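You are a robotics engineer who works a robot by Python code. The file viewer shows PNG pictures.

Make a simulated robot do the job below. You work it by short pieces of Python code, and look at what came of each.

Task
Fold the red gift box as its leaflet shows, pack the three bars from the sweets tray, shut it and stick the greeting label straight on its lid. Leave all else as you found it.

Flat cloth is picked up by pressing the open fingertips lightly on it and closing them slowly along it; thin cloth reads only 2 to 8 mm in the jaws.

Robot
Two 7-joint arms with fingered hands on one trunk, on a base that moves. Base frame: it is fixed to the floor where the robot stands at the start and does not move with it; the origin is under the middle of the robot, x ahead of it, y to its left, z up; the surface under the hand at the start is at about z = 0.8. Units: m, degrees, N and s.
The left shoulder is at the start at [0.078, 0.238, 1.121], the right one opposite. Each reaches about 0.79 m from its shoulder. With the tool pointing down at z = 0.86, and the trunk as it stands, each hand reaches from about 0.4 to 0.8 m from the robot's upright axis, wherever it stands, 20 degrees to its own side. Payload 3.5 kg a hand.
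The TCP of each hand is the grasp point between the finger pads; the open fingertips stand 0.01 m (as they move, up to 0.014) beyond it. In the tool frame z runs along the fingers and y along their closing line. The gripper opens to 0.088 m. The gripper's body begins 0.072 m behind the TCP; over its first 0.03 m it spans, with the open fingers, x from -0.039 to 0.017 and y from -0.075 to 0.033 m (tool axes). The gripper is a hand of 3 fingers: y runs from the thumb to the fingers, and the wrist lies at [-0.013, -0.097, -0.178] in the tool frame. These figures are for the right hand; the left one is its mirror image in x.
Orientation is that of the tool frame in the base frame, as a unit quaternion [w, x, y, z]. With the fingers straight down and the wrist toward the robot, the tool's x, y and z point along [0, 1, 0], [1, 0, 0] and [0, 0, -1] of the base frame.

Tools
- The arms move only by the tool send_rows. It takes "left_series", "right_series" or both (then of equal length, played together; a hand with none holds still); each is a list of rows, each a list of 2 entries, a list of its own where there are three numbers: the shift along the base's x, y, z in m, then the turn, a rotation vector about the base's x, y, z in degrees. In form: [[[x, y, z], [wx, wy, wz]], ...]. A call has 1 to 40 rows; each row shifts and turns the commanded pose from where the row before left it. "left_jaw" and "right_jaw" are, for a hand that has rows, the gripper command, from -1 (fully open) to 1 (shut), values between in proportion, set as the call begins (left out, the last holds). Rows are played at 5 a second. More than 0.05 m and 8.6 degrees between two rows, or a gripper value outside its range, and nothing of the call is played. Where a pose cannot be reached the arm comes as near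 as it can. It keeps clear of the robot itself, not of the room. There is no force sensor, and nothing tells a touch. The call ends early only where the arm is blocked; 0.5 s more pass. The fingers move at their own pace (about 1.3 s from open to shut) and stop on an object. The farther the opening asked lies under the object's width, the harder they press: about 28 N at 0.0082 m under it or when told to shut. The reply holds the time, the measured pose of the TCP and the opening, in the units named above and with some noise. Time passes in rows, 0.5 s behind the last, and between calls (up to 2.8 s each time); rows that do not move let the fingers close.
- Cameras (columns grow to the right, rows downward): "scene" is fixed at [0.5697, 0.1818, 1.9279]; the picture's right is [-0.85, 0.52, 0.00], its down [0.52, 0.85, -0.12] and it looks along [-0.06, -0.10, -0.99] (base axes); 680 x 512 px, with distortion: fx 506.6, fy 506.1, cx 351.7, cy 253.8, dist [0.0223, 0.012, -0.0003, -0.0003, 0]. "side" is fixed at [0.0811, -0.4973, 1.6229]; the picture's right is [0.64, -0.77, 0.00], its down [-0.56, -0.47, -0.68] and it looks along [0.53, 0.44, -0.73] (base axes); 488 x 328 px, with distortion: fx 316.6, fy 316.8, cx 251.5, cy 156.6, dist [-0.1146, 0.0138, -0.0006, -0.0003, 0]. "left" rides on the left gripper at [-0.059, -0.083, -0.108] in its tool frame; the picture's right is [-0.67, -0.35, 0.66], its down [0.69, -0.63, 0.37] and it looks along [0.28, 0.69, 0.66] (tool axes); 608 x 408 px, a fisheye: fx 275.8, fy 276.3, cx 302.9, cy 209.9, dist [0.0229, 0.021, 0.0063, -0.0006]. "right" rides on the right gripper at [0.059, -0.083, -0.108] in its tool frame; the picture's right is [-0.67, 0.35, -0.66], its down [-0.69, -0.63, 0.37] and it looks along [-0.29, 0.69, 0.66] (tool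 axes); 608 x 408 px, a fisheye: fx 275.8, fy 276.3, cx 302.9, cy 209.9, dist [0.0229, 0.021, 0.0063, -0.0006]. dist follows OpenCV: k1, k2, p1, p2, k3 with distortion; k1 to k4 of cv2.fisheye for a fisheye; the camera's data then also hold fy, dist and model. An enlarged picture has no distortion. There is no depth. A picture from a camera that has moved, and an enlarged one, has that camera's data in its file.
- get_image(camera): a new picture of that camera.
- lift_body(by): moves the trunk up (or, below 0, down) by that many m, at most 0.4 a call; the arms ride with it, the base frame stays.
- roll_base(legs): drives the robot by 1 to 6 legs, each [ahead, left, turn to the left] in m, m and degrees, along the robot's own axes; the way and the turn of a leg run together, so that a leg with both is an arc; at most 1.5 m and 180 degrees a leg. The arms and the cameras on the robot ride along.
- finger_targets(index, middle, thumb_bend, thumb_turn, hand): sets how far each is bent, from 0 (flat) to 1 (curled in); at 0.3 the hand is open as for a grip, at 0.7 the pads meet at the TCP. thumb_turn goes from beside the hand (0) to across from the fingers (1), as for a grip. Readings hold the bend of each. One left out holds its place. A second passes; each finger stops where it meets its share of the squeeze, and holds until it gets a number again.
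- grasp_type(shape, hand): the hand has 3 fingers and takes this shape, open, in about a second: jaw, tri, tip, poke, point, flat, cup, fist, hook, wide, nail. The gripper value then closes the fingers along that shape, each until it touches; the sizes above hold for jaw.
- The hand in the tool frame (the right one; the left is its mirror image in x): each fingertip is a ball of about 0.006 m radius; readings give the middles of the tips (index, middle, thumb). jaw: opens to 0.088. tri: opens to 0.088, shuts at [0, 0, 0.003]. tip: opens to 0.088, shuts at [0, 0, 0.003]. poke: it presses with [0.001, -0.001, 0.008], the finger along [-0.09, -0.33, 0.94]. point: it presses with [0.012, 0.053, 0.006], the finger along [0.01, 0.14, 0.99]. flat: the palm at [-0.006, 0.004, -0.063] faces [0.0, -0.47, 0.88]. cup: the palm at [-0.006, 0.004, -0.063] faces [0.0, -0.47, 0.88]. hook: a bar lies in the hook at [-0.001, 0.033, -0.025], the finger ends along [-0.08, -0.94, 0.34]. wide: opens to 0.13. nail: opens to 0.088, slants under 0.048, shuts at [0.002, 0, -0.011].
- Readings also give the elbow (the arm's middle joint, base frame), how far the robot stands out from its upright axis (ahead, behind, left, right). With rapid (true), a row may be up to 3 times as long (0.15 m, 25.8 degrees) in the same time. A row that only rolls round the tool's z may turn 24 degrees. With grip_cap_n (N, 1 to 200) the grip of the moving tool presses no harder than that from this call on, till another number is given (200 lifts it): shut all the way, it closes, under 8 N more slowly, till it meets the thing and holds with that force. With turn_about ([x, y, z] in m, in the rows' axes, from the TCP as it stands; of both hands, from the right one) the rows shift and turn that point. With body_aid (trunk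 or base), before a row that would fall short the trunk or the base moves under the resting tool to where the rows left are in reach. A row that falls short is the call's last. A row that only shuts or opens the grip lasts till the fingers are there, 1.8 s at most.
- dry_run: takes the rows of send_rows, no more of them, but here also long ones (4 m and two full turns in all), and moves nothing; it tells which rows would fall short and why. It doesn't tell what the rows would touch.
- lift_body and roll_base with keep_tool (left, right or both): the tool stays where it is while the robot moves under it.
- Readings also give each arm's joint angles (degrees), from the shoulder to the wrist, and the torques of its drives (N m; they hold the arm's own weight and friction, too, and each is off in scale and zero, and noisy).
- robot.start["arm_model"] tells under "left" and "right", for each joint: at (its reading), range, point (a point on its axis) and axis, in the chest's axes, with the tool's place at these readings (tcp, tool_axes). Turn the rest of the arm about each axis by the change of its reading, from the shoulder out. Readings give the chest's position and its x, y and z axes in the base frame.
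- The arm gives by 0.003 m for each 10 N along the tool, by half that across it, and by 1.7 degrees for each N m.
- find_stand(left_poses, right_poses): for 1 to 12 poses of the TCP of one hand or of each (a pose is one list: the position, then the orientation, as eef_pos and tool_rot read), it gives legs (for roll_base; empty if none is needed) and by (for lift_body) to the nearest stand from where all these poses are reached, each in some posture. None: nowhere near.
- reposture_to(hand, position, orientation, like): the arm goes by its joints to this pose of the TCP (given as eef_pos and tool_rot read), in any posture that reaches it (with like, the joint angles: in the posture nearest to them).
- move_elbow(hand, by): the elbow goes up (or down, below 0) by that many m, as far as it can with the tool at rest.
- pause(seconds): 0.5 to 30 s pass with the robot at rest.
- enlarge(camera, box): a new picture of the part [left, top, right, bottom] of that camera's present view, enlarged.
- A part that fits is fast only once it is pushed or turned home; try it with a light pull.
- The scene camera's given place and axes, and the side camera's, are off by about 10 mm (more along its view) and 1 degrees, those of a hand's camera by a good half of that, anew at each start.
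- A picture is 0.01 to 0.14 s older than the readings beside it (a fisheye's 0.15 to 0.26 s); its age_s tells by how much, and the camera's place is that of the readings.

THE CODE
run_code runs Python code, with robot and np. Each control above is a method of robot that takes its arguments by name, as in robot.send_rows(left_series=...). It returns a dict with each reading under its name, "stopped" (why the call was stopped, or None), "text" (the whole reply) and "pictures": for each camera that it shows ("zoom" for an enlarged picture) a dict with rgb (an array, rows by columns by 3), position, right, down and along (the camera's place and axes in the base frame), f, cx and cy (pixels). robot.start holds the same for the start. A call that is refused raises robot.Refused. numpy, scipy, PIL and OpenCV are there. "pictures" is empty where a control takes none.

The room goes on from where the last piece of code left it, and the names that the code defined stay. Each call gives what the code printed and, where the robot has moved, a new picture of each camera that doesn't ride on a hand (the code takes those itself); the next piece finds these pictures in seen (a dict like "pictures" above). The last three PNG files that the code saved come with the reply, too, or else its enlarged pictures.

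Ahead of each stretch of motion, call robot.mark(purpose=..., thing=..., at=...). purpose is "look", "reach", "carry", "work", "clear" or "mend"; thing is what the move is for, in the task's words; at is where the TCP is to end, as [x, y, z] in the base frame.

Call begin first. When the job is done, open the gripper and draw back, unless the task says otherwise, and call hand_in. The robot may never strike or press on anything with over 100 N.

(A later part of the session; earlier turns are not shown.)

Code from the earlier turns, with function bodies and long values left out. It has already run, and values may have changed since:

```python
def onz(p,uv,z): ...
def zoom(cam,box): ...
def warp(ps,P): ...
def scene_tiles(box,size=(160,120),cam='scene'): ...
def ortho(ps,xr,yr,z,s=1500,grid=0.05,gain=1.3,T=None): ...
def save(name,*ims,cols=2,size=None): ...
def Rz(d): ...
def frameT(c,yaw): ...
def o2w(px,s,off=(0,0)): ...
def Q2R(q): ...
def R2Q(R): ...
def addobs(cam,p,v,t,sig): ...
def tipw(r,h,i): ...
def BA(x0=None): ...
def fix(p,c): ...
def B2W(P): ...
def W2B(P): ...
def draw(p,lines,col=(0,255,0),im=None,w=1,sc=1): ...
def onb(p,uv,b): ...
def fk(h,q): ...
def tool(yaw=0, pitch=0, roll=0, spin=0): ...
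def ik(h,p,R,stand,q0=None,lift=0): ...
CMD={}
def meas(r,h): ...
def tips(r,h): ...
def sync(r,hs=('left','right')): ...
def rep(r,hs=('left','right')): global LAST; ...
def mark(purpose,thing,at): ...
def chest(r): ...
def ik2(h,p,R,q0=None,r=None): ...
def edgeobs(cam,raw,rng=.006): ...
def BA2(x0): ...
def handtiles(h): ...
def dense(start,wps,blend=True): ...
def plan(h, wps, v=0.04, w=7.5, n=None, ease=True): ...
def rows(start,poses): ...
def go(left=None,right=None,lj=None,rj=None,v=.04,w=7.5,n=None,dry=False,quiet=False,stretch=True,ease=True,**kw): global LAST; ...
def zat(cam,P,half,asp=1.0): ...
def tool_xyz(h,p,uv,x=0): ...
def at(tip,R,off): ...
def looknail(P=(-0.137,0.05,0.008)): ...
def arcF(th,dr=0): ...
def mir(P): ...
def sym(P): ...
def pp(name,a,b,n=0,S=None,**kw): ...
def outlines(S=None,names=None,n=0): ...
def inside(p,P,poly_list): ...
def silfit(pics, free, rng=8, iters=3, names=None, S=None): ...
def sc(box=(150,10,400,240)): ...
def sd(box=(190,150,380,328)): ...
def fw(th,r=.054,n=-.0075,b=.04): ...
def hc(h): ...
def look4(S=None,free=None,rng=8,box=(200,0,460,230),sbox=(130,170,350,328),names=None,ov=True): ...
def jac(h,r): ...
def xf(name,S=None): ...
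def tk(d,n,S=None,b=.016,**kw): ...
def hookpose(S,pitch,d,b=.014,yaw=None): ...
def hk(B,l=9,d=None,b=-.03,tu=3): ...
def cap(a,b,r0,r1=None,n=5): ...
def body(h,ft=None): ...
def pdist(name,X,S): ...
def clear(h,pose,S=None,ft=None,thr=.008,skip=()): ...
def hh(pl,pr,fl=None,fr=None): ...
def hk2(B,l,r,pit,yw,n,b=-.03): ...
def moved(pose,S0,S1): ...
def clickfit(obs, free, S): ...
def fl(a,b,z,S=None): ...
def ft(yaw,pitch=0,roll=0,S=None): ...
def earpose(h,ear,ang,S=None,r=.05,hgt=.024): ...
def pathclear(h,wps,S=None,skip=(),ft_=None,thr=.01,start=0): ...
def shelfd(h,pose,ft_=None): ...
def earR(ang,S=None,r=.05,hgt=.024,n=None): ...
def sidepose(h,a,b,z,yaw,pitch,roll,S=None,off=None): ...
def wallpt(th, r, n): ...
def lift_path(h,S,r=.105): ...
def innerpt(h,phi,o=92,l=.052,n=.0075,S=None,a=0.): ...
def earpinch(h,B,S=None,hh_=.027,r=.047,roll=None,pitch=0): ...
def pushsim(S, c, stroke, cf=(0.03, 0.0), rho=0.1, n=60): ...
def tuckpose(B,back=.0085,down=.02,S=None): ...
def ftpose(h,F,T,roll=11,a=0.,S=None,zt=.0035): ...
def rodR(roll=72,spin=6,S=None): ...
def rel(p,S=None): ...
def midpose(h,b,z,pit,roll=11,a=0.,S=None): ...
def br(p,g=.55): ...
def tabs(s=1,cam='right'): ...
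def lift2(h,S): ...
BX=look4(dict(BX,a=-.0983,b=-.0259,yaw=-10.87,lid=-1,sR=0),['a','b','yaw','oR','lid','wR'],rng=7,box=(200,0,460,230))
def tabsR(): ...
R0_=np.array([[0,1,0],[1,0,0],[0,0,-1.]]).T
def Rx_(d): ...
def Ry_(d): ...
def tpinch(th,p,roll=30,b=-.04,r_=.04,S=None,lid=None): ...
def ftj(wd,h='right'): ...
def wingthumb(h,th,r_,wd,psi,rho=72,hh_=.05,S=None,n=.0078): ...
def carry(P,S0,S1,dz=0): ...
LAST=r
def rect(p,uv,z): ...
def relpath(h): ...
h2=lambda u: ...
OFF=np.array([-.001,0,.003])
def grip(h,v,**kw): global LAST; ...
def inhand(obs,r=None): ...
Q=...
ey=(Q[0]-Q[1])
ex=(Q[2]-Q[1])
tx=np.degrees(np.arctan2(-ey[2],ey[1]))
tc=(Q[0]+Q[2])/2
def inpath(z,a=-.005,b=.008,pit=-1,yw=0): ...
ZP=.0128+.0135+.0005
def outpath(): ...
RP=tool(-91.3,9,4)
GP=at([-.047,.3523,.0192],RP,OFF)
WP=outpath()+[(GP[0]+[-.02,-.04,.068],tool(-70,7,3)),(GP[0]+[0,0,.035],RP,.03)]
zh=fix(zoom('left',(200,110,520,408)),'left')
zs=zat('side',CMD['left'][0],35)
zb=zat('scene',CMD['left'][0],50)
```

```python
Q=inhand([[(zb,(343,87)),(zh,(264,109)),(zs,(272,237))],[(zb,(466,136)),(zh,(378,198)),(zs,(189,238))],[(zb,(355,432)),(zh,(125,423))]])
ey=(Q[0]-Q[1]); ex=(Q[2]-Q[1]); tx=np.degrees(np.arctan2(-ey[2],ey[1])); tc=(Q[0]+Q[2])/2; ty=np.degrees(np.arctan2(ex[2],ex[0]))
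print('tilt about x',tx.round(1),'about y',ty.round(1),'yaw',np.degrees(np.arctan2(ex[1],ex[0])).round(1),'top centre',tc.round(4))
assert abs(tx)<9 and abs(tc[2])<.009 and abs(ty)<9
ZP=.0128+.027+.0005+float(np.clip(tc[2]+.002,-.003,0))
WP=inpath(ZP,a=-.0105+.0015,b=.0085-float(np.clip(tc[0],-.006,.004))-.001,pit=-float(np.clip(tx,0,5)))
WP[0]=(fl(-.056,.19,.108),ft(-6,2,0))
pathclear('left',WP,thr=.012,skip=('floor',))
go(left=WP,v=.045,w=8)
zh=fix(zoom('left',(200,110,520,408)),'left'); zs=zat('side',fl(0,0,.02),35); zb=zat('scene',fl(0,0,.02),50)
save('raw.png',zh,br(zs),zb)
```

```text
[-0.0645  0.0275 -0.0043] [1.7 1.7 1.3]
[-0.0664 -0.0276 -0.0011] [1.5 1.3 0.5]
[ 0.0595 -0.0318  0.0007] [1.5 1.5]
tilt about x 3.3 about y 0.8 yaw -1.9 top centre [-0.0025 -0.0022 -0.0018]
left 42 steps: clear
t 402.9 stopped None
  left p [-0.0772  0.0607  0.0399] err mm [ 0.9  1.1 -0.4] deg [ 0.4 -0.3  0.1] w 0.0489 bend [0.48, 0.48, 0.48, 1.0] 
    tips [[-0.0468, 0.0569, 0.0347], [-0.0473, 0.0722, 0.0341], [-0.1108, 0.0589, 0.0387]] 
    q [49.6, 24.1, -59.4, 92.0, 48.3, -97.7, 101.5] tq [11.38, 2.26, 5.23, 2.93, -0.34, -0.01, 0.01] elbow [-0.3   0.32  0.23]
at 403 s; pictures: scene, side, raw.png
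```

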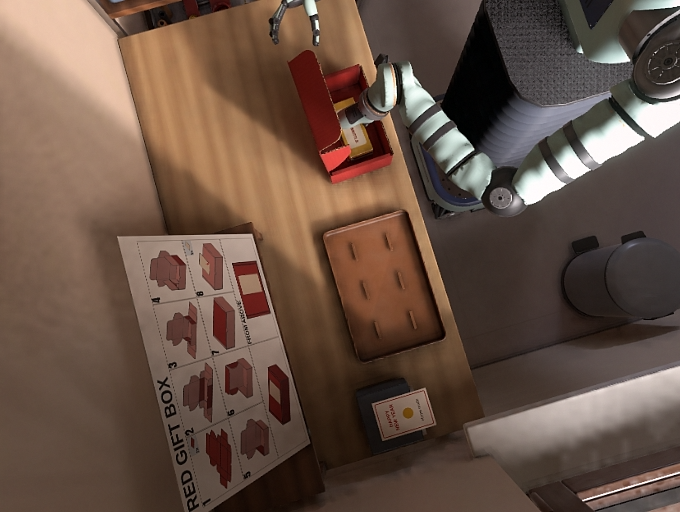

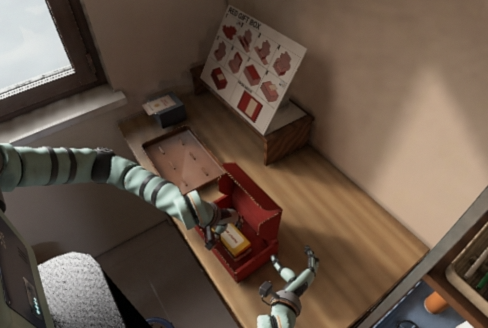

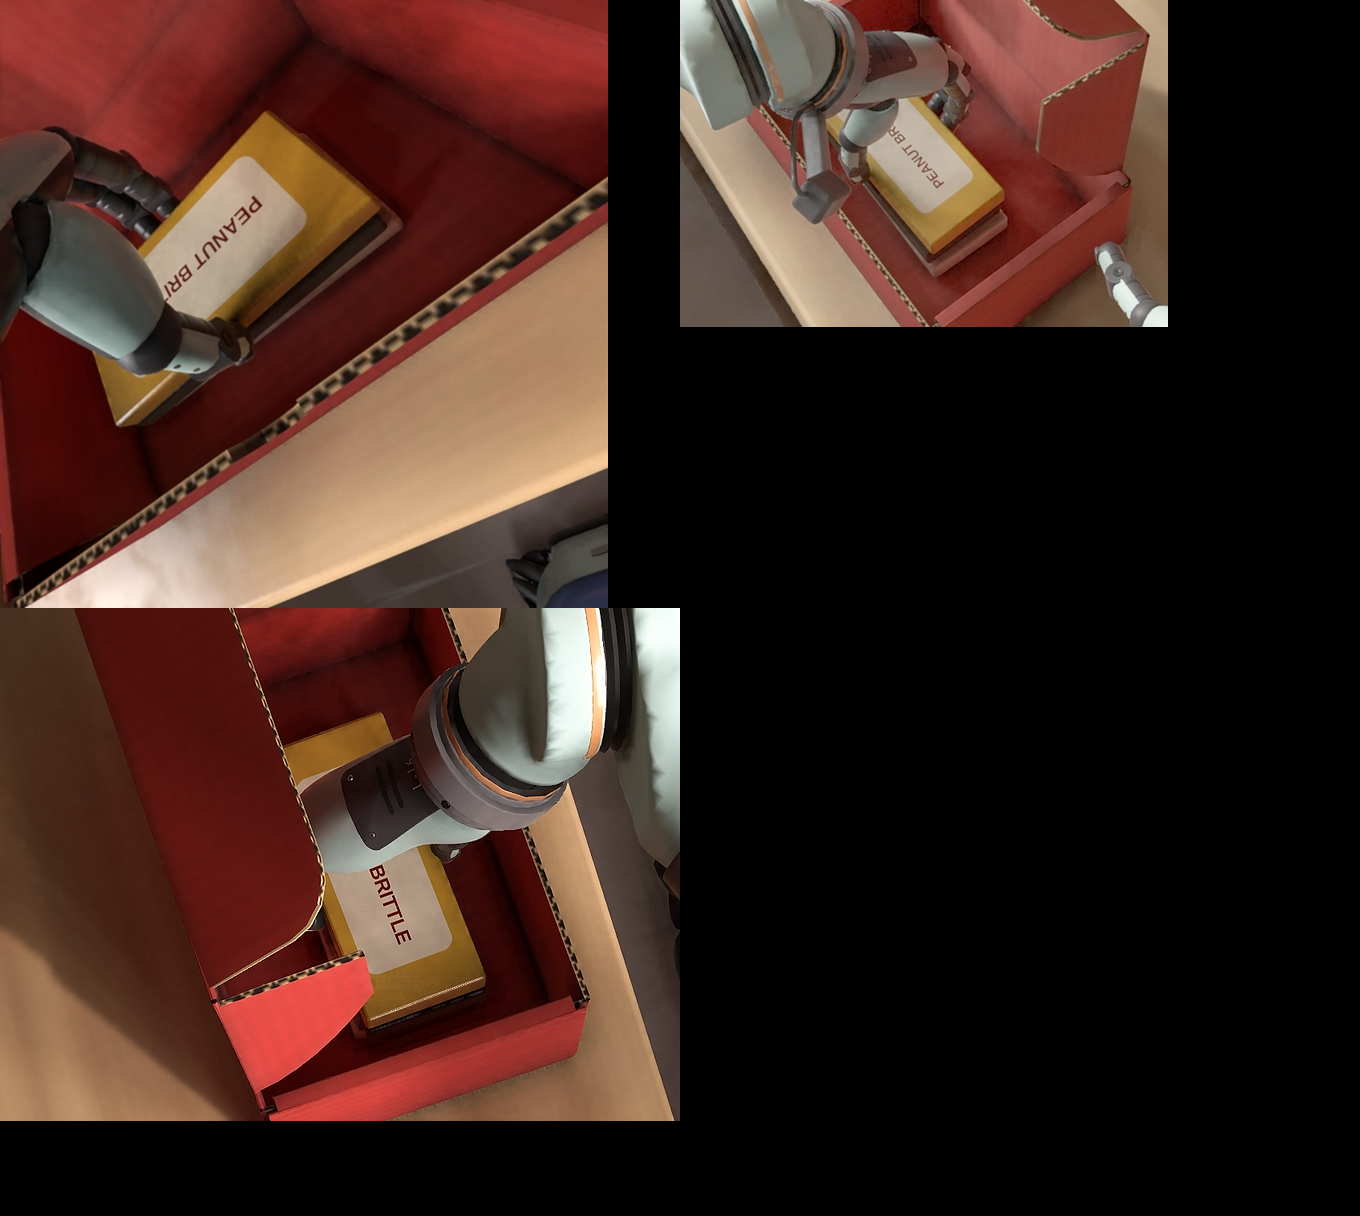

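```python
def lidthumb(ph,th,d,pit,n=.007,b=-.032,roll=-22,wd=.08,S=None):
    S=dict(S or BX,lid=ph,tuck=th); R=Rz(S['yaw'])@Ry_(-pit)@Rx_(roll)@R0_
    return at(pp('tuck',.2718+d,b,-n,S=S),R,ftj(wd,'left')[2]),S
PATH=[(-3,62,.046,4),(12,62,.045,6),(27,63,.044,9),(41,67,.043,13),(47,85,.042,18),(53,102,.041,22),(57,110,.040,25),(63,110,.040,25),(70,105,.040,25)]
Rstop=at(fl(.0795,-.083,.05),ft(20,0,62),[-.002,.046,.003])
print('stop',clear('right',Rstop,ft=ftj(.08),thr=.012),shelfd('right',Rstop,ftj(.08)),ik2('right',*Rstop))
q=None
for ph,th,d,pit in PATH:
    P,S_=lidthumb(ph,th,d,pit); k=ik2('left',*P,q0=q); q=k[0]
    tip=rel(pp('tuck',.3336,0,-.0015,S=S_))
    print(ph,th,np.round(rel(P[0]),3),k[0],k[1],k[3],hh(P,Rstop,fl=ftj(.08,'left'),fr=ftj(.08)),clear('left',P,S_,ft=ftj(.08,'left')),'tip',tip[[0,2]].round(4))
print('front wall top inner',rel(pp('F',-.1368,.03,.0015)).round(4))
```

```text
stop thumb-eFR:1 thumb-eBR:8 thumb-oR:-2 thumb-sR:11 thumb-iR:5 f0-B:0 f0-lid:6 f0-eBR:12 f0-wR:8 f0-oR:10 f1-B:3 f1-eBR:11 0.036 (array([ 39.,  13.,  -5.,  49., 107., -77.,   6.]), 0.0, array([-0.33, -0.26,  0.19]), array([-0.05, -0.24,  0.13]))
-3 62 [ 0.093 -0.031  0.24 ] [ 65.  26. -42.  86.  60. -86.  92.] 0.0 [-0.09  0.1   0.39] (np.float64(0.163), 'thumb-f0') thumb-tuck:-0 tip [0.0307 0.2387]
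12 62 [ 0.051 -0.031  0.229] [ 59.  28. -43.  98.  57. -91. 100.] 0.0 [-0.13  0.09  0.38] (np.float64(0.155), 'f0-f0') thumb-tuck:-1 tip [-0.0117  0.2225]
27 63 [ 0.014 -0.031  0.209] [ 54.  28. -46. 108.  50. -93. 105.] 0.0 [-0.18  0.09  0.35] (np.float64(0.141), 'f0-f0') thumb-tuck:-0 tip [-0.0486  0.1949]
41 67 [-0.014 -0.031  0.181] [ 48.  29. -50. 114.  39. -92. 108.] 0.0 [-0.21  0.09  0.32] (np.float64(0.129), 'f0-f0') thumb-tuck:-0 tip [-0.0744  0.158 ]
47 85 [-0.019 -0.031  0.159] [ 45.  29. -54. 114.  27. -87. 109.] 0.0 [-0.23  0.09  0.28] (np.float64(0.118), 'f0-f0') thumb-tuck:-0 tip [-0.0732  0.1256]
53 102 [-0.017 -0.031  0.139] [ 43.  29. -58. 112.  18. -81. 110.] 0.0 [-0.24  0.09  0.25] (np.float64(0.107), 'f0-f0') thumb-tuck:-0 tip [-0.0636  0.0993]
57 110 [-0.016 -0.031  0.131] [ 42.  29. -60. 111.  11. -79. 112.] 0.0 [-0.24  0.09  0.23] (np.float64(0.1), 'thumb-thumb') thumb-tuck:-0 tip [-0.0573  0.0869]
63 110 [-0.02  -0.031  0.117] [ 41.  29. -61. 110.   9. -77. 113.] 0.0 [-0.25  0.09  0.22] (np.float64(0.094), 'f0-f0') thumb-tuck:-0 tip [-0.0584  0.0734]
70 105 [-0.025 -0.031  0.102] [ 39.  29. -63. 109.   6. -76. 114.] 0.0 [-0.25  0.09  0.21] (np.float64(0.087), 'f0-f0') thumb-F:4 thumb-tuck:-0 tip [-0.0633  0.0582]
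front wall top inner [-0.0694  0.03    0.0695]
at 403 s; pictures: none, as the robot has not moved
```

```python
Rr_=ft(23,0,62); fo=[-.002,.0495,.0025]
Rstop=at(fl(.080,-.088,.05),Rr_,fo)
WR=[at(fl(.095,-.13,.075),ft(5,0,66),fo),at(fl(.087,-.095,.052),Rr_,fo)+(.02,),Rstop+(.008,)]
pathclear('right',WR,ft_=ftj(.088),thr=.03)
P1=lidthumb(-3,62,.046,4,n=.02)[0]
p=rel(CMD['left'][0]); Rb=CMD['left'][1]
WL=[(fl(p[0],p[1],p[2]+.003),Rb,.003),(fl(p[0]-.004,p[1],.07),Rb,.03),(fl(-.035,.002,.108),ft(0,0,-4)),(fl(-.062,-.01,.17),ft(0,4,-12)),(fl(-.052,-.022,.245),ft(0,8,-20)),(fl(-.015,-.028,.268),ft(0,7,-22)),(fl(.06,-.031,.268),ft(0,5,-22)),P1+(.025,)]
pathclear('left',WL,ft_=ftj(.08,'left'),thr=.02,skip=('floor',))
ok=go(left=WL,right=WR,dry=True,v=.045)
```

```text
right 15 steps: thumb-oR:10@14 thumb-sR:18@14 thumb-iR:17@14 f0-B:1@14 f0-lid:6@14 f0-eBR:9@14 f0-wR:7@14 f0-oR:11@14 f0-sR:13@14 f1-B:4@14 f1-eBR:9@14 f1-oR:11@14 f1-sR:22@14 wrist-shelf:16@12 thumb-eFR:13@14 f0-iR:12@14 f1-lid:19@14 f1-wR:21@14 f1-iR:13@14 thumb-eBR:20@14
left 48 steps: thumb-F:4@3 f0-B:19@0 f0-lid:19@0 f1-B:19@0 f1-lid:19@0 f1-tuck:17@30 thumb-tuck:11@45
12 rows: every row is in reach
at 403 s; pictures: scene, side
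```

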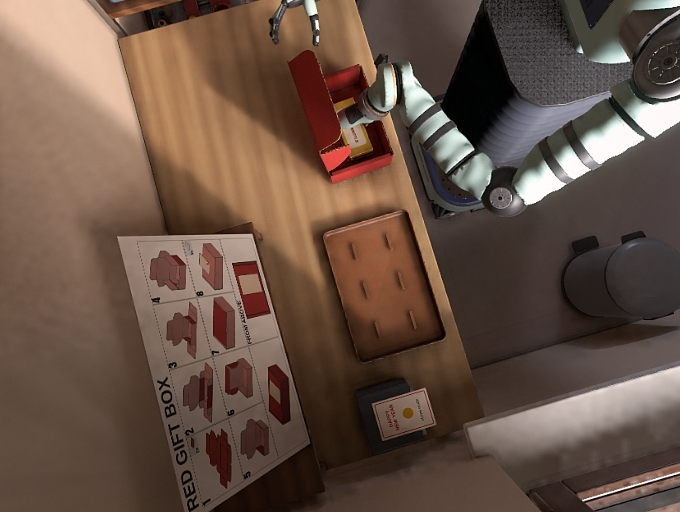

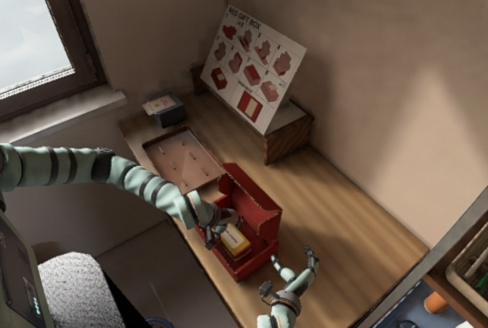

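```python
Rr_=ft(22,0,48)
Rstop=at(fl(.0805,-.088,.048),Rr_,fo)
WR=[at(fl(.098,-.128,.08),ft(2,0,58),fo),at(fl(.088,-.094,.052),Rr_,fo)+(.02,),Rstop+(.008,)]
pathclear('right',WR,ft_=ftj(.088),thr=.03)
mark('clear','peanut bar',WL[2][0])
go(left=WL[:3],lj=-.5,v=.04,quiet=True,ease=False)
mark('reach','lid of the gift box',P1[0])
go(left=WL[3:],right=WR,lj=-.82,rj=-1,v=.045,grip_cap_n=200)
S=look4(BX,['a','b','yaw','lid','tuck'],rng=8,sbox=(130,120,350,278))
```

```text
right 15 steps: thumb-oR:8@14 thumb-sR:15@9 thumb-iR:14@14 f0-B:1@14 f0-lid:5@14 f0-wR:6@14 f0-oR:10@14 f1-oR:11@14 thumb-eFR:11@14 thumb-eBR:18@14 f0-eBR:10@14 f0-sR:12@14 f0-iR:13@14 f1-B:5@14 f1-eBR:10@14 f1-sR:18@14 f1-lid:17@14 f1-wR:19@14 f1-iR:13@14
t 406.7 stopped None
  left p [0.034  0.0247 0.2491] err mm [ 1.5  1.2 -1.7] deg [0.1 0.1 0.3] w 0.0802 bend [0.33, 0.34, 0.33, 0.98] 
    tips [[0.0801, 0.0214, 0.2507], [0.0801, 0.0341, 0.2457], [-0.0132, 0.0214, 0.2434]] 
    q [63.6, 23.2, -36.7, 86.1, 59.5, -90.5, 90.2] tq [13.94, 3.57, 4.89, 2.84, -0.25, 0.26, 0.02] elbow [-0.25  0.3   0.3 ]
  right p [-0.0277 -0.057   0.0505] err mm [ 1.1 -1.8 -0.7] deg [ 0.4  0.5 -0.2] w 0.0834 bend [0.3, 0.3, 0.34, 0.98] 
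    tips [[0.0158, -0.0317, 0.0531], [0.0186, -0.0387, 0.0413], [-0.0737, -0.077, 0.0495]] 
    q [80.6, 37.2, -122.2, 62.7, 33.1, 37.2, 99.3] tq [11.8, 2.41, 4.05, -0.22, -0.06, 0.4, -0.17] elbow [-0.24 -0.31  0.37]
450 pts, med mm 0.61 {'a': -0.0691, 'b': 0.0505, 'yaw': 2.6618, 'lid': -2.8921, 'tuck': 62.0078}
at 407 s; pictures: scene, side, h.png
```

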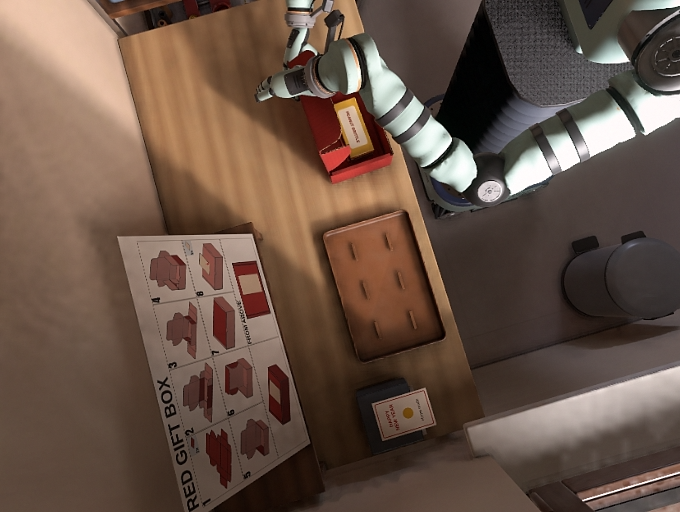

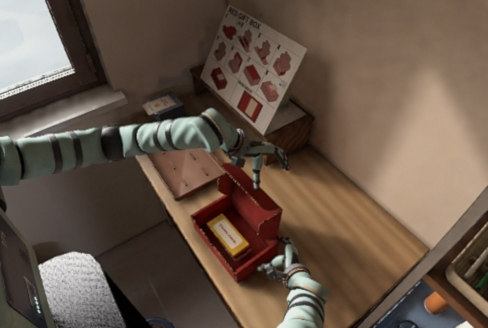

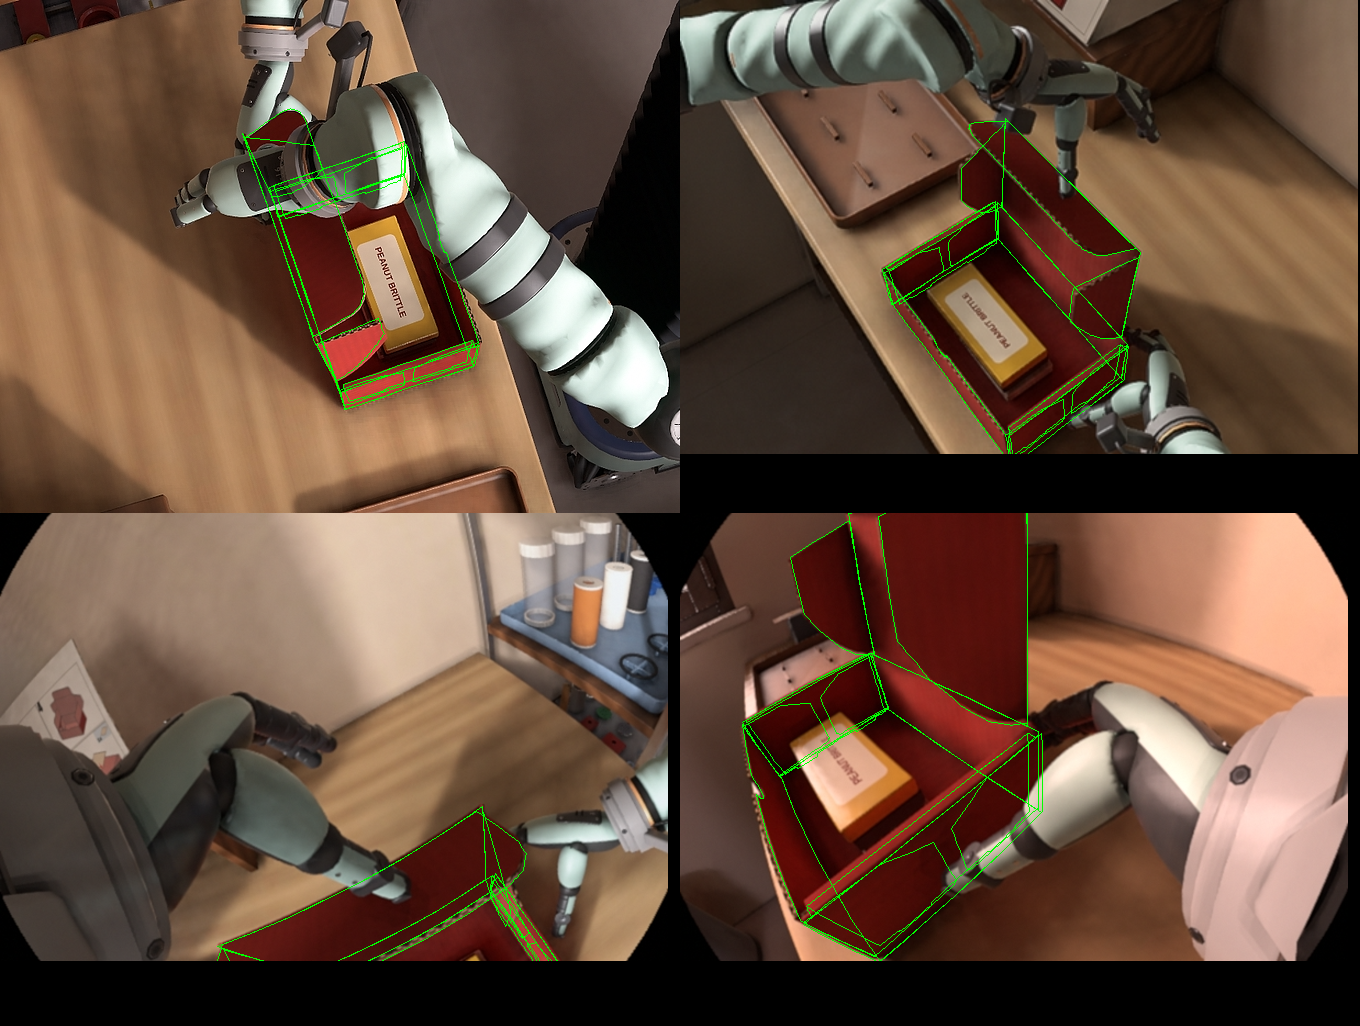

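```python
BX.update(a=-.069,b=.0503,yaw=2.68)
WP=[lidthumb(*x)[0] for x in ((-3,62,.046,4),(8,62,.045,6),(19,62,.045,8),(30,63,.044,10),(41,67,.043,13))]
WP[0]=WP[0]+(.012,)
mark('work','lid of the gift box',lidthumb(70,105,.04,25)[0][0])
go(left=WP,v=.02)
S=look4(dict(BX,lid=41,tuck=67),['a','b','yaw','lid','tuck'],rng=10,sbox=(130,120,350,278))
R_,t_=xf('tuck',S); print(np.round(R_.T@(tips(LAST,'left')[2]-t_)-[.2718,0,0],4))
```

```text
t 409.0 stopped None
  left p [-0.0838  0.0219  0.1938] err mm [-2.7  3.5 13.1] deg [ 0.1 -3.3  0.4] w 0.0801 bend [0.32, 0.28, 0.33, 0.98] 
    tips [[-0.0359, 0.0179, 0.2083], [-0.0313, 0.0301, 0.2062], [-0.1269, 0.0196, 0.1787]] 
    q [44.3, 26.4, -46.5, 116.4, 35.4, -94.5, 105.0] tq [-2.33, 3.75, -3.66, -5.32, 3.7, -0.54, 0.03] elbow [-0.32  0.35  0.22]
419 pts, med mm 1.51 {'a': -0.0672, 'b': 0.0504, 'yaw': 2.7042, 'lid': 47.1485, 'tuck': 82.626}
[ 0.0192 -0.0279 -0.0335]
at 409 s; pictures: scene, side, h.png
```

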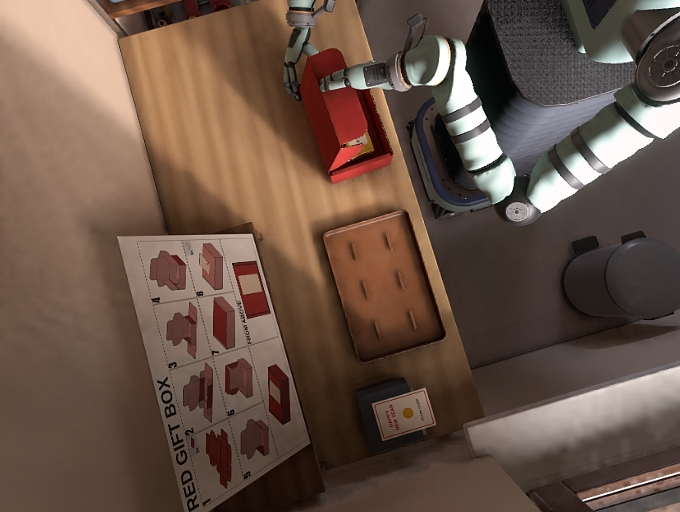

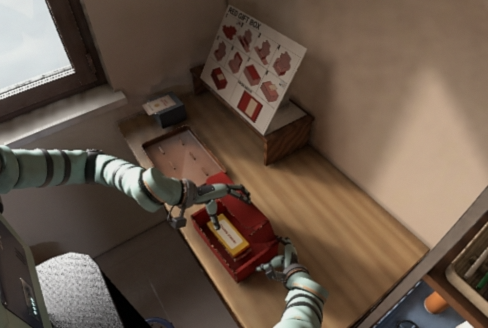

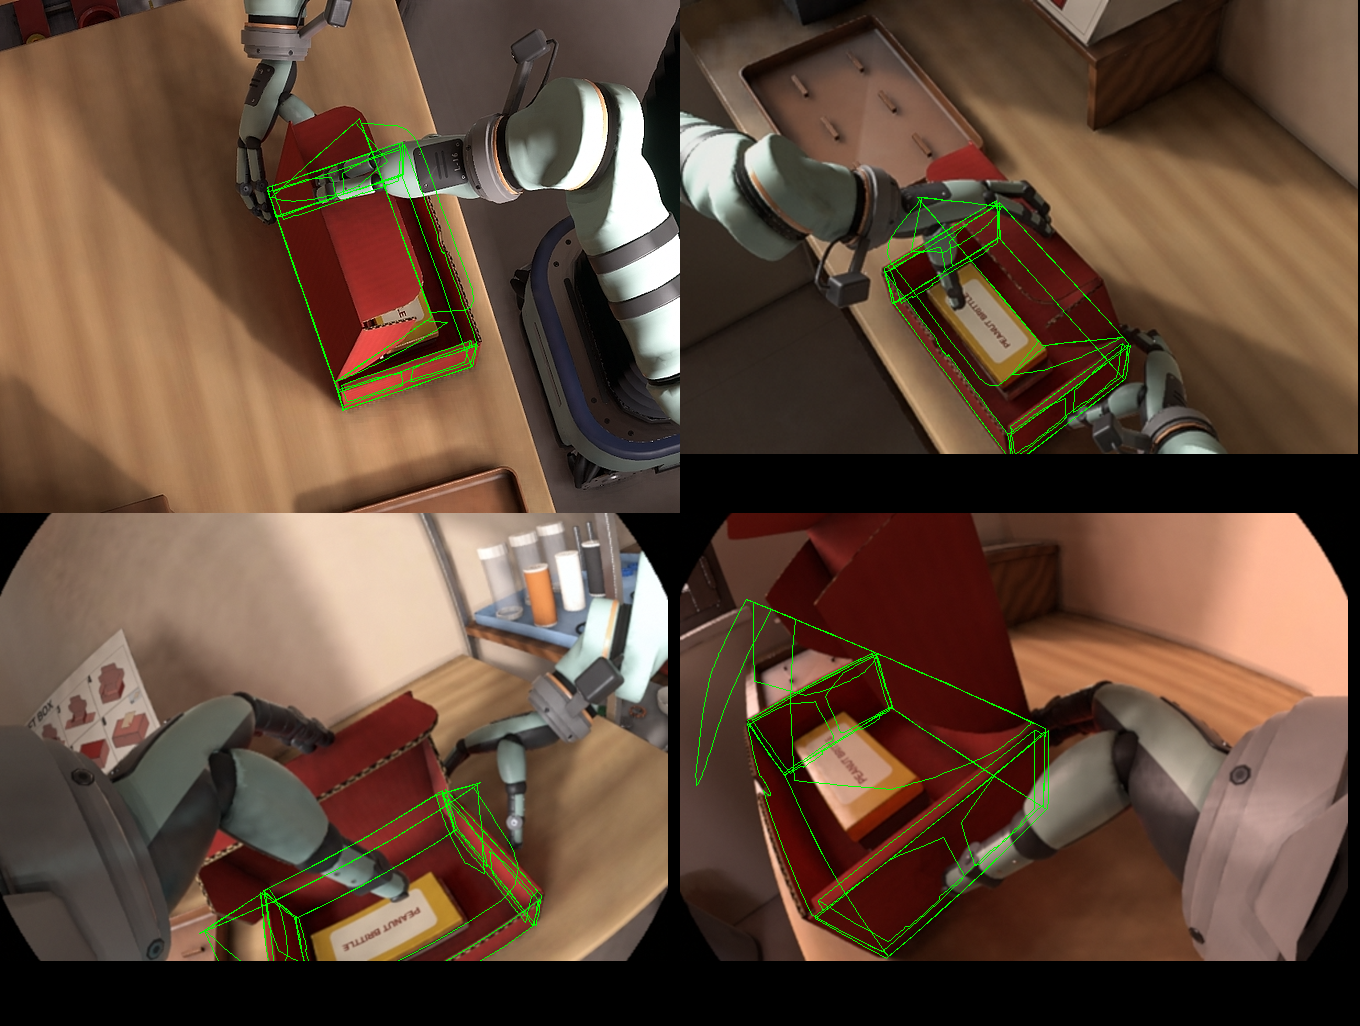

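```python
S=look4(dict(BX,lid=13,tuck=65),['lid','tuck'],rng=12,sbox=(130,120,350,278))
S=look4(S,['a','b','yaw','lid','tuck','wL','wR','B'],rng=6,sbox=(130,120,350,278))
R_,t_=xf('tuck',S); print([np.round(R_.T@(p-t_)-[.2718,0,0],4) for p in tips(LAST,'left')])
save('raw.png',br(zat('right',fl(.06,-.1,.073),30)),br(zat('right',fl(.06,.1,.073),12)),br(zat('scene',fl(.06,.1,.073),12)),br(zat('left',fl(.06,-.1,.073),14)),cols=2)
```

```text
275 pts, med mm 1.8 {'lid': 18.154, 'tuck': 72.5225}
139 pts, med mm 0.63 {'a': -0.0689, 'b': 0.0515, 'yaw': 1.1674, 'lid': 15.5692, 'tuck': 82.9883, 'wL': 92.5422, 'wR': 113.457, 'B': 89.6683}
[array([ 0.0001, -0.0342, -0.0087]), array([-0.0043, -0.0222, -0.0058]), array([ 0.0944, -0.0307,  0.0077])]
at 412 s; pictures: h.png, raw.png
```

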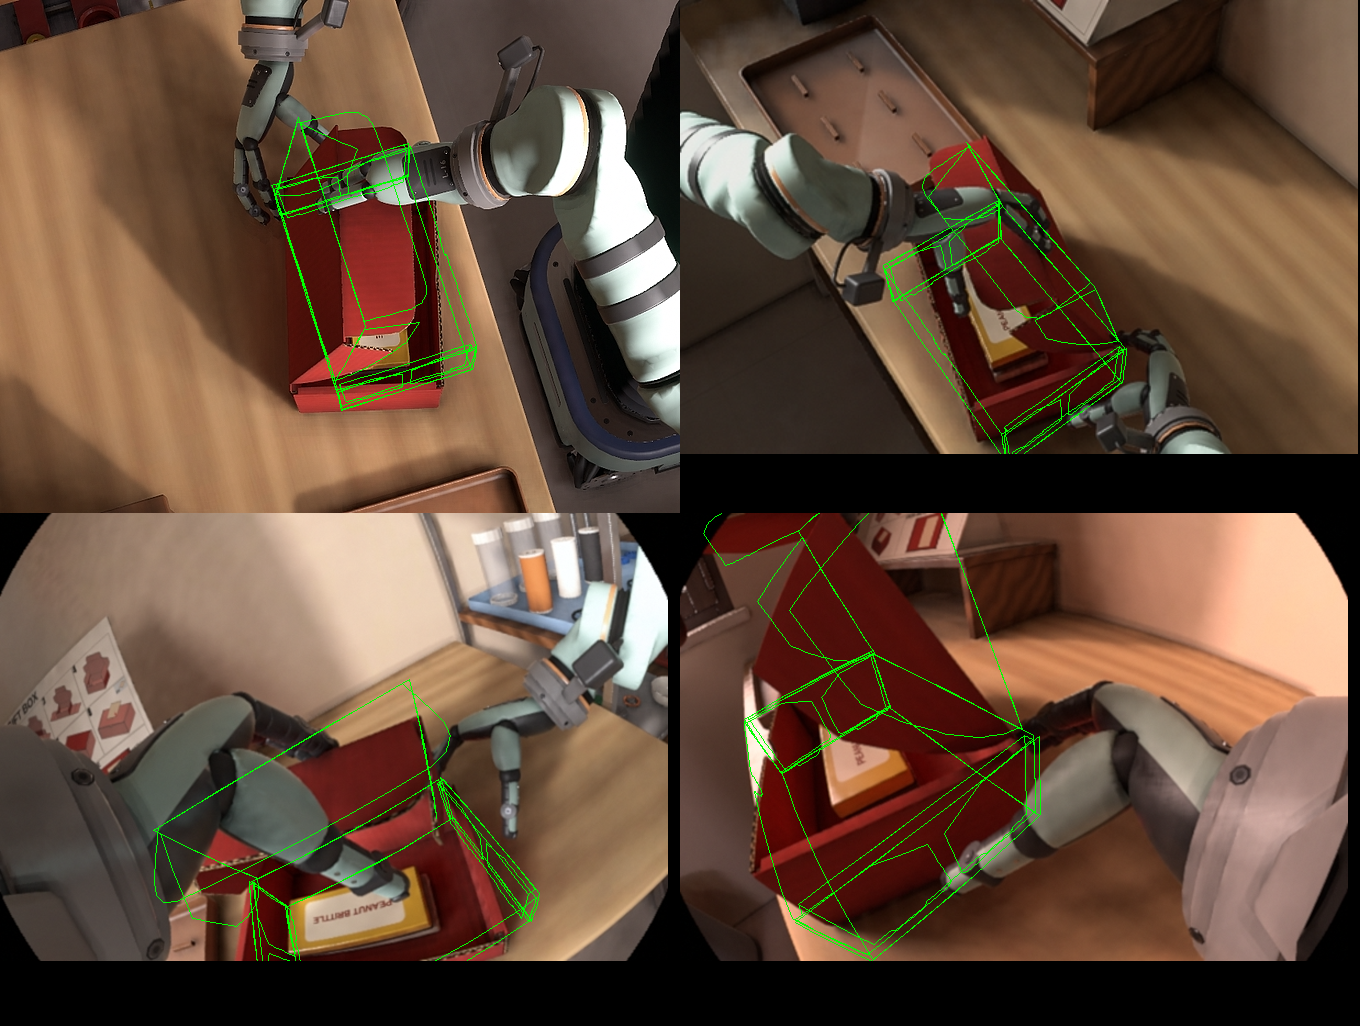

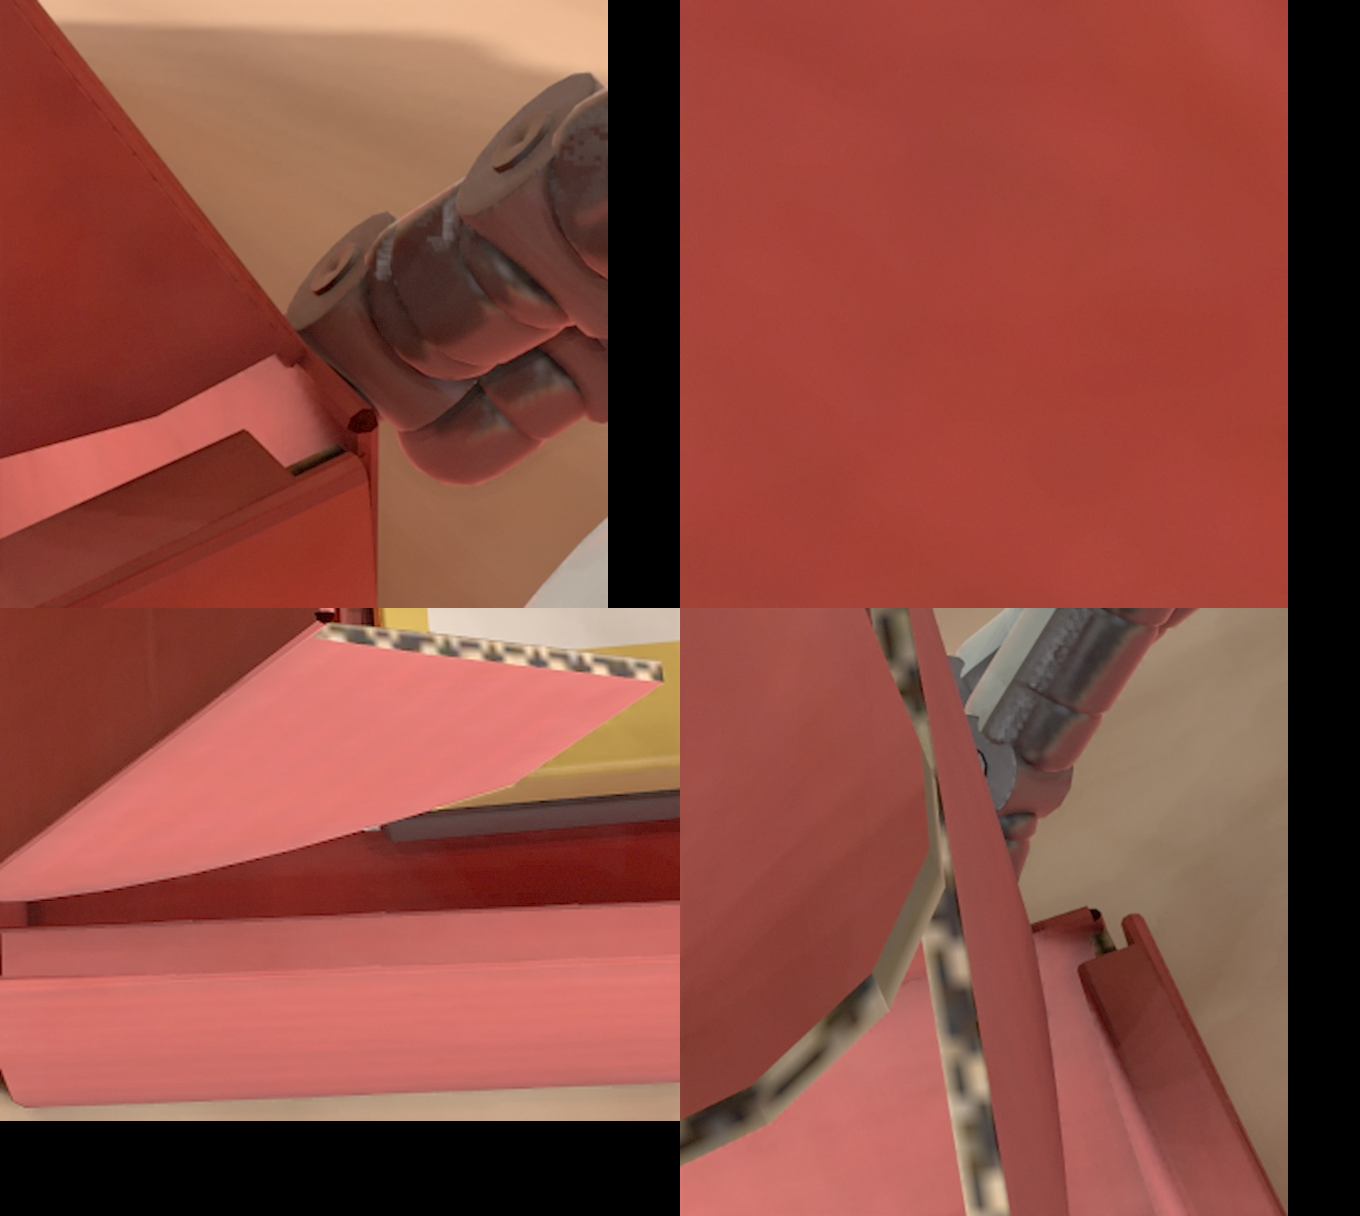

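```python
r=robot.pause(seconds=.5); rep(r); LAST=r
ps=[sc((200,0,460,230)),sd((130,120,350,278)),hc('left'),hc('right')]
c1=W2B(onz(ps[0],np.array([(297,410),(438,407)],float),.8)); print(c1.round(4))
yw=np.degrees(np.arctan2(*(c1[0]-c1[1])[[1,0]])); cc=c1.mean(0)-Rz(yw)@[0,.11,0]; print(yw,cc)
S=dict(BX,a=cc[0],b=cc[1],yaw=yw,lid=28,tuck=65)
S=silfit(ps,['a','b','yaw','lid','tuck'],rng=12,S=S); S=silfit(ps,['a','b','yaw','lid','tuck','wL','wR'],rng=6,S=S)
L=outlines(S); save('h.png',draw(ps[0],L),draw(ps[1],L,sc=1.39),draw(ps[2],L,sc=1.1),draw(ps[3],L,sc=1.1))
R_,t_=xf('lid',S); print([np.round(R_.T@(p-t_)-[.2718,0,0],4) for p in tips(LAST,'left')])
```

```text
t 412.2 stopped None
  left p [-0.0811  0.0206  0.1804] err mm [-0.   2.1 -0.3] deg [ 0.1 -0.1  0. ] w 0.0776 bend [0.34, 0.33, 0.33, 0.98] 
    tips [[-0.0348, 0.0169, 0.1909], [-0.0351, 0.03, 0.1851], [-0.1251, 0.0173, 0.1685]] 
    q [44.4, 26.1, -46.4, 115.0, 38.1, -94.4, 104.6] tq [10.21, 1.91, 4.52, 3.21, -0.21, -0.01, 0.06] elbow [-0.32  0.34  0.22]
  right p [-0.0281 -0.0562  0.0505] err mm [ 0.8 -0.9 -0.7] deg [ 0.5  0.5 -0.1] w 0.0858 bend [0.32, 0.3, 0.33, 0.97] 
    tips [[0.0153, -0.0311, 0.0521], [0.0182, -0.0378, 0.0413], [-0.074, -0.0762, 0.0494]] 
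    q [80.7, 37.3, -122.2, 62.9, 33.1, 37.2, 99.3] tq [12.16, 3.04, 4.14, -0.48, 0.07, 0.33, -0.18] elbow [-0.24 -0.31  0.37]
[[ 0.0422  0.1482  0.    ]
 [-0.0962  0.186   0.    ]]
-15.280960042480347 [-0.056  0.061  0.   ]
532 pts, med mm 0.94 {'a': -0.051, 'b': 0.0623, 'yaw': -14.1471, 'lid': 26.4492, 'tuck': 62.2269}
459 pts, med mm 0.64 {'a': -0.0512, 'b': 0.0624, 'yaw': -14.1318, 'lid': 26.3814, 'tuck': 62.3736, 'wL': 94.5856, 'wR': 102.4576}
[array([-0.0064, -0.0401, -0.0108]), array([-0.0101, -0.0275, -0.0053]), array([ 0.0099, -0.0618,  0.0781])]
at 412 s; pictures: scene, side, h.png
```

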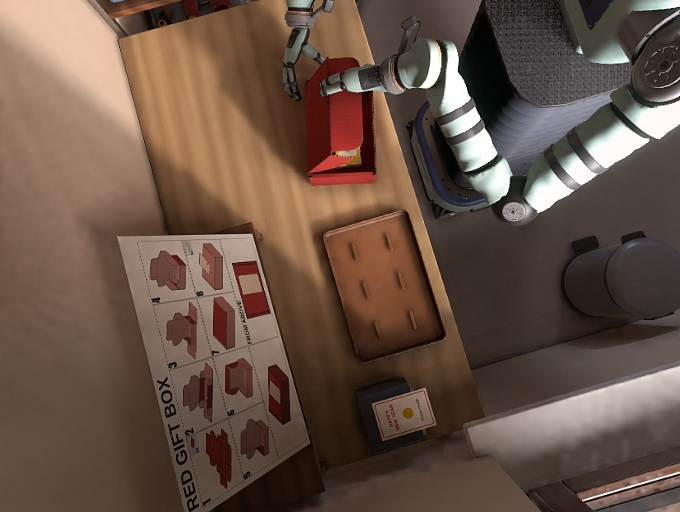

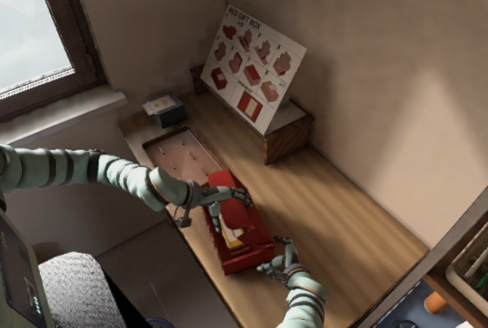

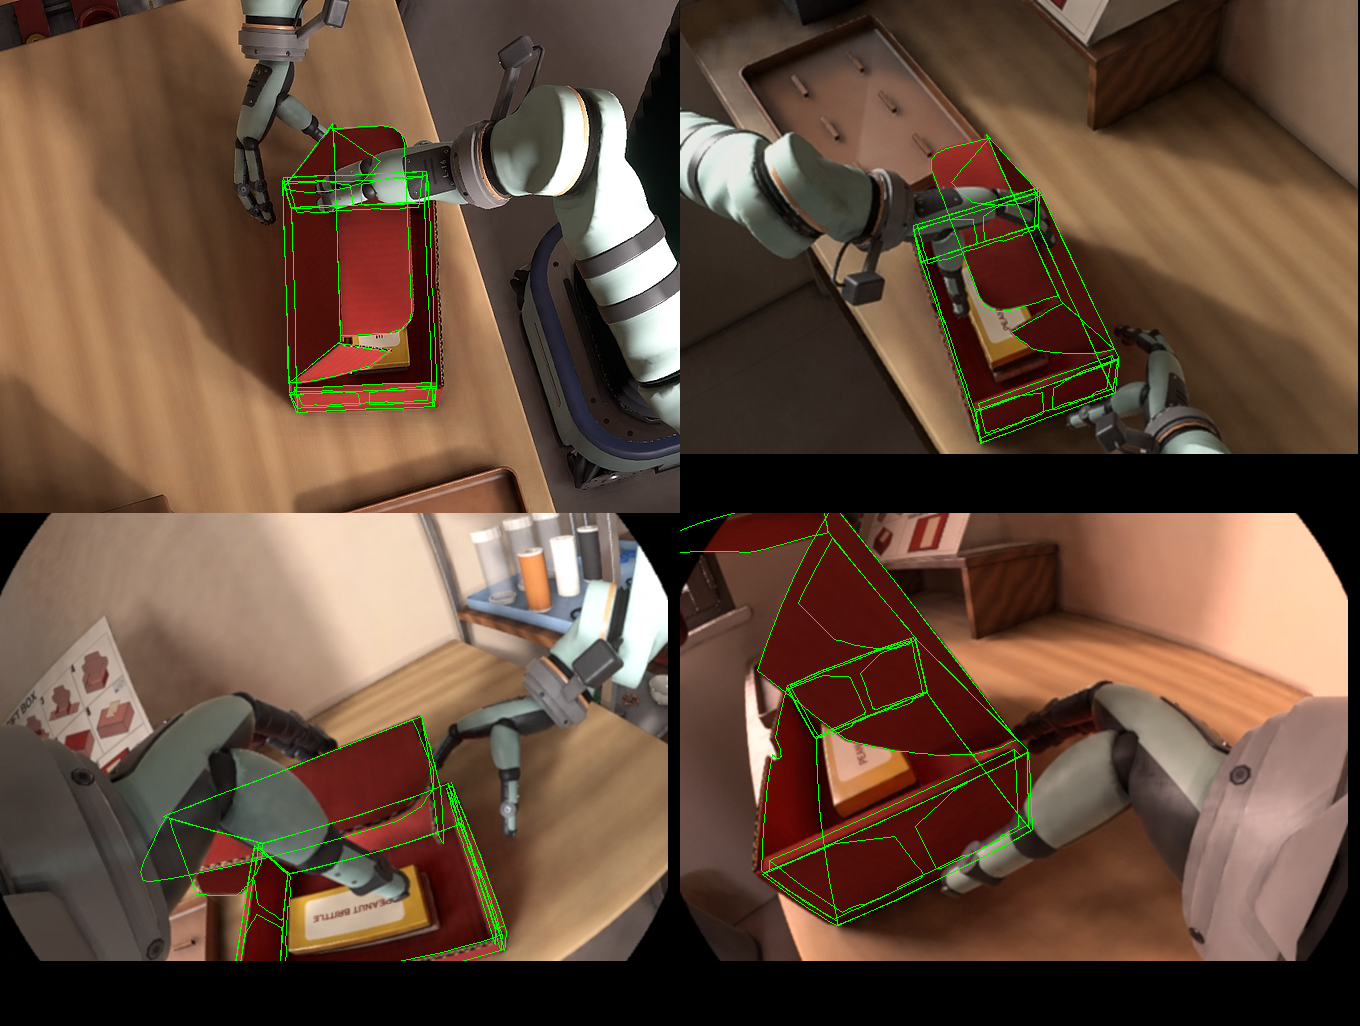

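```python
from scipy.optimize import brentq
BX.update(a=-.0512,b=.0624,yaw=-14.1,lid=26.4,tuck=62.3,wL=97,wR=105)
def RC(pit,yw=9,roll=-17): return Rz(BX['yaw'])@Ry_(-pit)@Rz(0)@Rx_(roll)@R0_ if yw==0 else Rz(BX['yaw']+yw)@Ry_(-pit)@Rx_(roll)@R0_
def lidfinger(ph,s,pit,wd=.079,b=-.04,yw=11,roll=-18,th=None,n=.0065):
    S=dict(BX,lid=ph); 
    if th is not None: S['tuck']=th
    return at(pp('lid',.2718-s,b,-n,S=S),RC(pit,yw,roll),ftj(wd,'left')[1]),S
def cgrip(ph,th,d,wd=.06,b=-.057,yw=8,roll=-15,n=.0068,nf=.0065):
    S=dict(BX,lid=ph,tuck=th); T=pp('tuck',.2718+d,b,-n,S=S); Rl,tl=xf('lid',S); f=ftj(wd,'left')
    def F(p):
        P=at(T,RC(p,yw,roll),f[2]); return (Rl.T@((f[:2]@P[1].T+P[0])-tl).T).T
    pit=brentq(lambda p:F(p)[:,2].max()+nf,-40,70); return at(T,RC(pit,yw,roll),f[2]),S,pit,(.2718-F(pit)[:,0].mean())
RstopN=(CMD['right'][0]+Rz(BX['yaw'])@[-.0072,.015,.002],CMD['right'][1])
print('stop',clear('right',RstopN,thr=.012),[rel(RstopN[0]+RstopN[1]@f).round(4) for f in np.array(LAST['right_fingertips'])])
q=None
for x in ((26.4,.01,13),(34,.016,5),(42,.023,-4),(50,.030,-14)):
    P,S_=lidfinger(*x); k=ik2('left',*P,q0=q); q=k[0]; R_,t_=xf('tuck',S_)
    print(x,P[0].round(3),k[0],k[1],hh(P,RstopN),clear('left',P,S_,thr=.012),'thumb on tuck',(R_.T@(P[0]+P[1]@ftj(.079,'left')[2]-t_)-[.2718,0,0]).round(3))
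for x in ((51,64,.04),(52,78,.039),(54,93,.038),(57,108,.037),(63,108,.037),(70,105,.037)):
    P,S_,pit,s_=cgrip(*x); k=ik2('left',*P,q0=q); q=k[0]
    print(x,P[0].round(3),round(pit,1),round(s_,3),k[0],k[1],hh(P,RstopN,fl=ftj(.06,'left')),clear('left',P,S_,ft=ftj(.06,'left'),thr=.01),rel(pp('tuck',.3336,0,-.0015,S=S_))[[0,2]].round(4))
print(CMD['left'][0])
```

```text
stop thumb-eBR:11 thumb-oR:8 f0-B:1 f0-lid:6 f1-B:6 [array([ 0.079 , -0.0587,  0.0549]), array([ 0.0836, -0.0645,  0.0442]), array([ 0.0036, -0.1244,  0.0519])]
(26.4, 0.01, 13) [-0.083  0.012  0.181] [ 47.  27. -48. 113.  41. -93.  99.] 0.0 (np.float64(0.104), 'f0-f0') f0-lid:4 f0-tuck:6 f1-lid:-0 f1-tuck:2 thumb on tuck [ 0.075 -0.065  0.027]
(34, 0.016, 5) [-0.095  0.015  0.175] [ 48.  26. -46. 112.  52. -99. 101.] 0.0 (np.float64(0.101), 'f0-f0') thumb-tuck:6 f0-lid:5 f0-tuck:10 f1-lid:-0 f1-tuck:7 thumb on tuck [ 0.075 -0.065  0.008]
(42, 0.023, -4) [-0.103  0.018  0.168] [  50.   26.  -44.  109.   64. -103.  102.] 0.0 (np.float64(0.098), 'f0-f0') thumb-tuck:5 f0-lid:6 f1-lid:-0 thumb on tuck [ 0.067 -0.065 -0.012]
(50, 0.03, -14) [-0.107  0.019  0.161] [  53.   25.  -43.  103.   76. -107.  103.] 0.0 (np.float64(0.094), 'f0-f0') f0-lid:6 f1-lid:-0 thumb on tuck [ 0.05  -0.065 -0.03 ]
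(51, 64, 0.04) [-0.098  0.021  0.148] -3.7 0.034 [ 50.  26. -46. 106.  62. -99.  97.] 0.0 (np.float64(0.093), 'f0-f0') thumb-tuck:-1 f0-lid:3 f1-lid:-1 [-0.0889  0.1344]
(52, 78, 0.039) [-0.095  0.02   0.139] 1.0 0.04 [ 48.  27. -48. 107.  54. -95.  95.] 0.0 (np.float64(0.088), 'f0-f0') thumb-tuck:-1 f0-lid:3 f1-lid:-1 [-0.0825  0.1186]
(54, 93, 0.038) [-0.091  0.019  0.129] 4.5 0.049 [ 46.  27. -50. 107.  47. -90.  94.] 0.0 (np.float64(0.081), 'f0-f0') thumb-tuck:-1 f0-lid:3 f1-lid:-1 [-0.0724  0.1021]
(57, 108, 0.037) [-0.085  0.018  0.119] 6.4 0.059 [ 45.  27. -51. 106.  43. -86.  93.] 0.0 (np.float64(0.073), 'f0-f0') thumb-tuck:-1 f0-lid:3 f1-lid:-1 [-0.0594  0.0876]
(63, 108, 0.037) [-0.09   0.019  0.109] 12.2 0.06 [ 42.  27. -53. 108.  32. -82.  94.] 0.0 (np.float64(0.075), 'f0-f0') thumb-tuck:-1 f0-lid:3 f1-lid:-1 [-0.0605  0.0739]
(70, 105, 0.037) [-0.096  0.02   0.097] 19.2 0.058 [ 38.  28. -56. 109.  18. -76.  96.] 0.0 (np.float64(0.079), 'f0-thumb') thumb-F:7 thumb-tuck:-1 f0-lid:2 f1-lid:-1 [-0.0633  0.0582]
[-0.081   0.0185  0.1807]
at 412 s; pictures: none, as the robot has not moved
```

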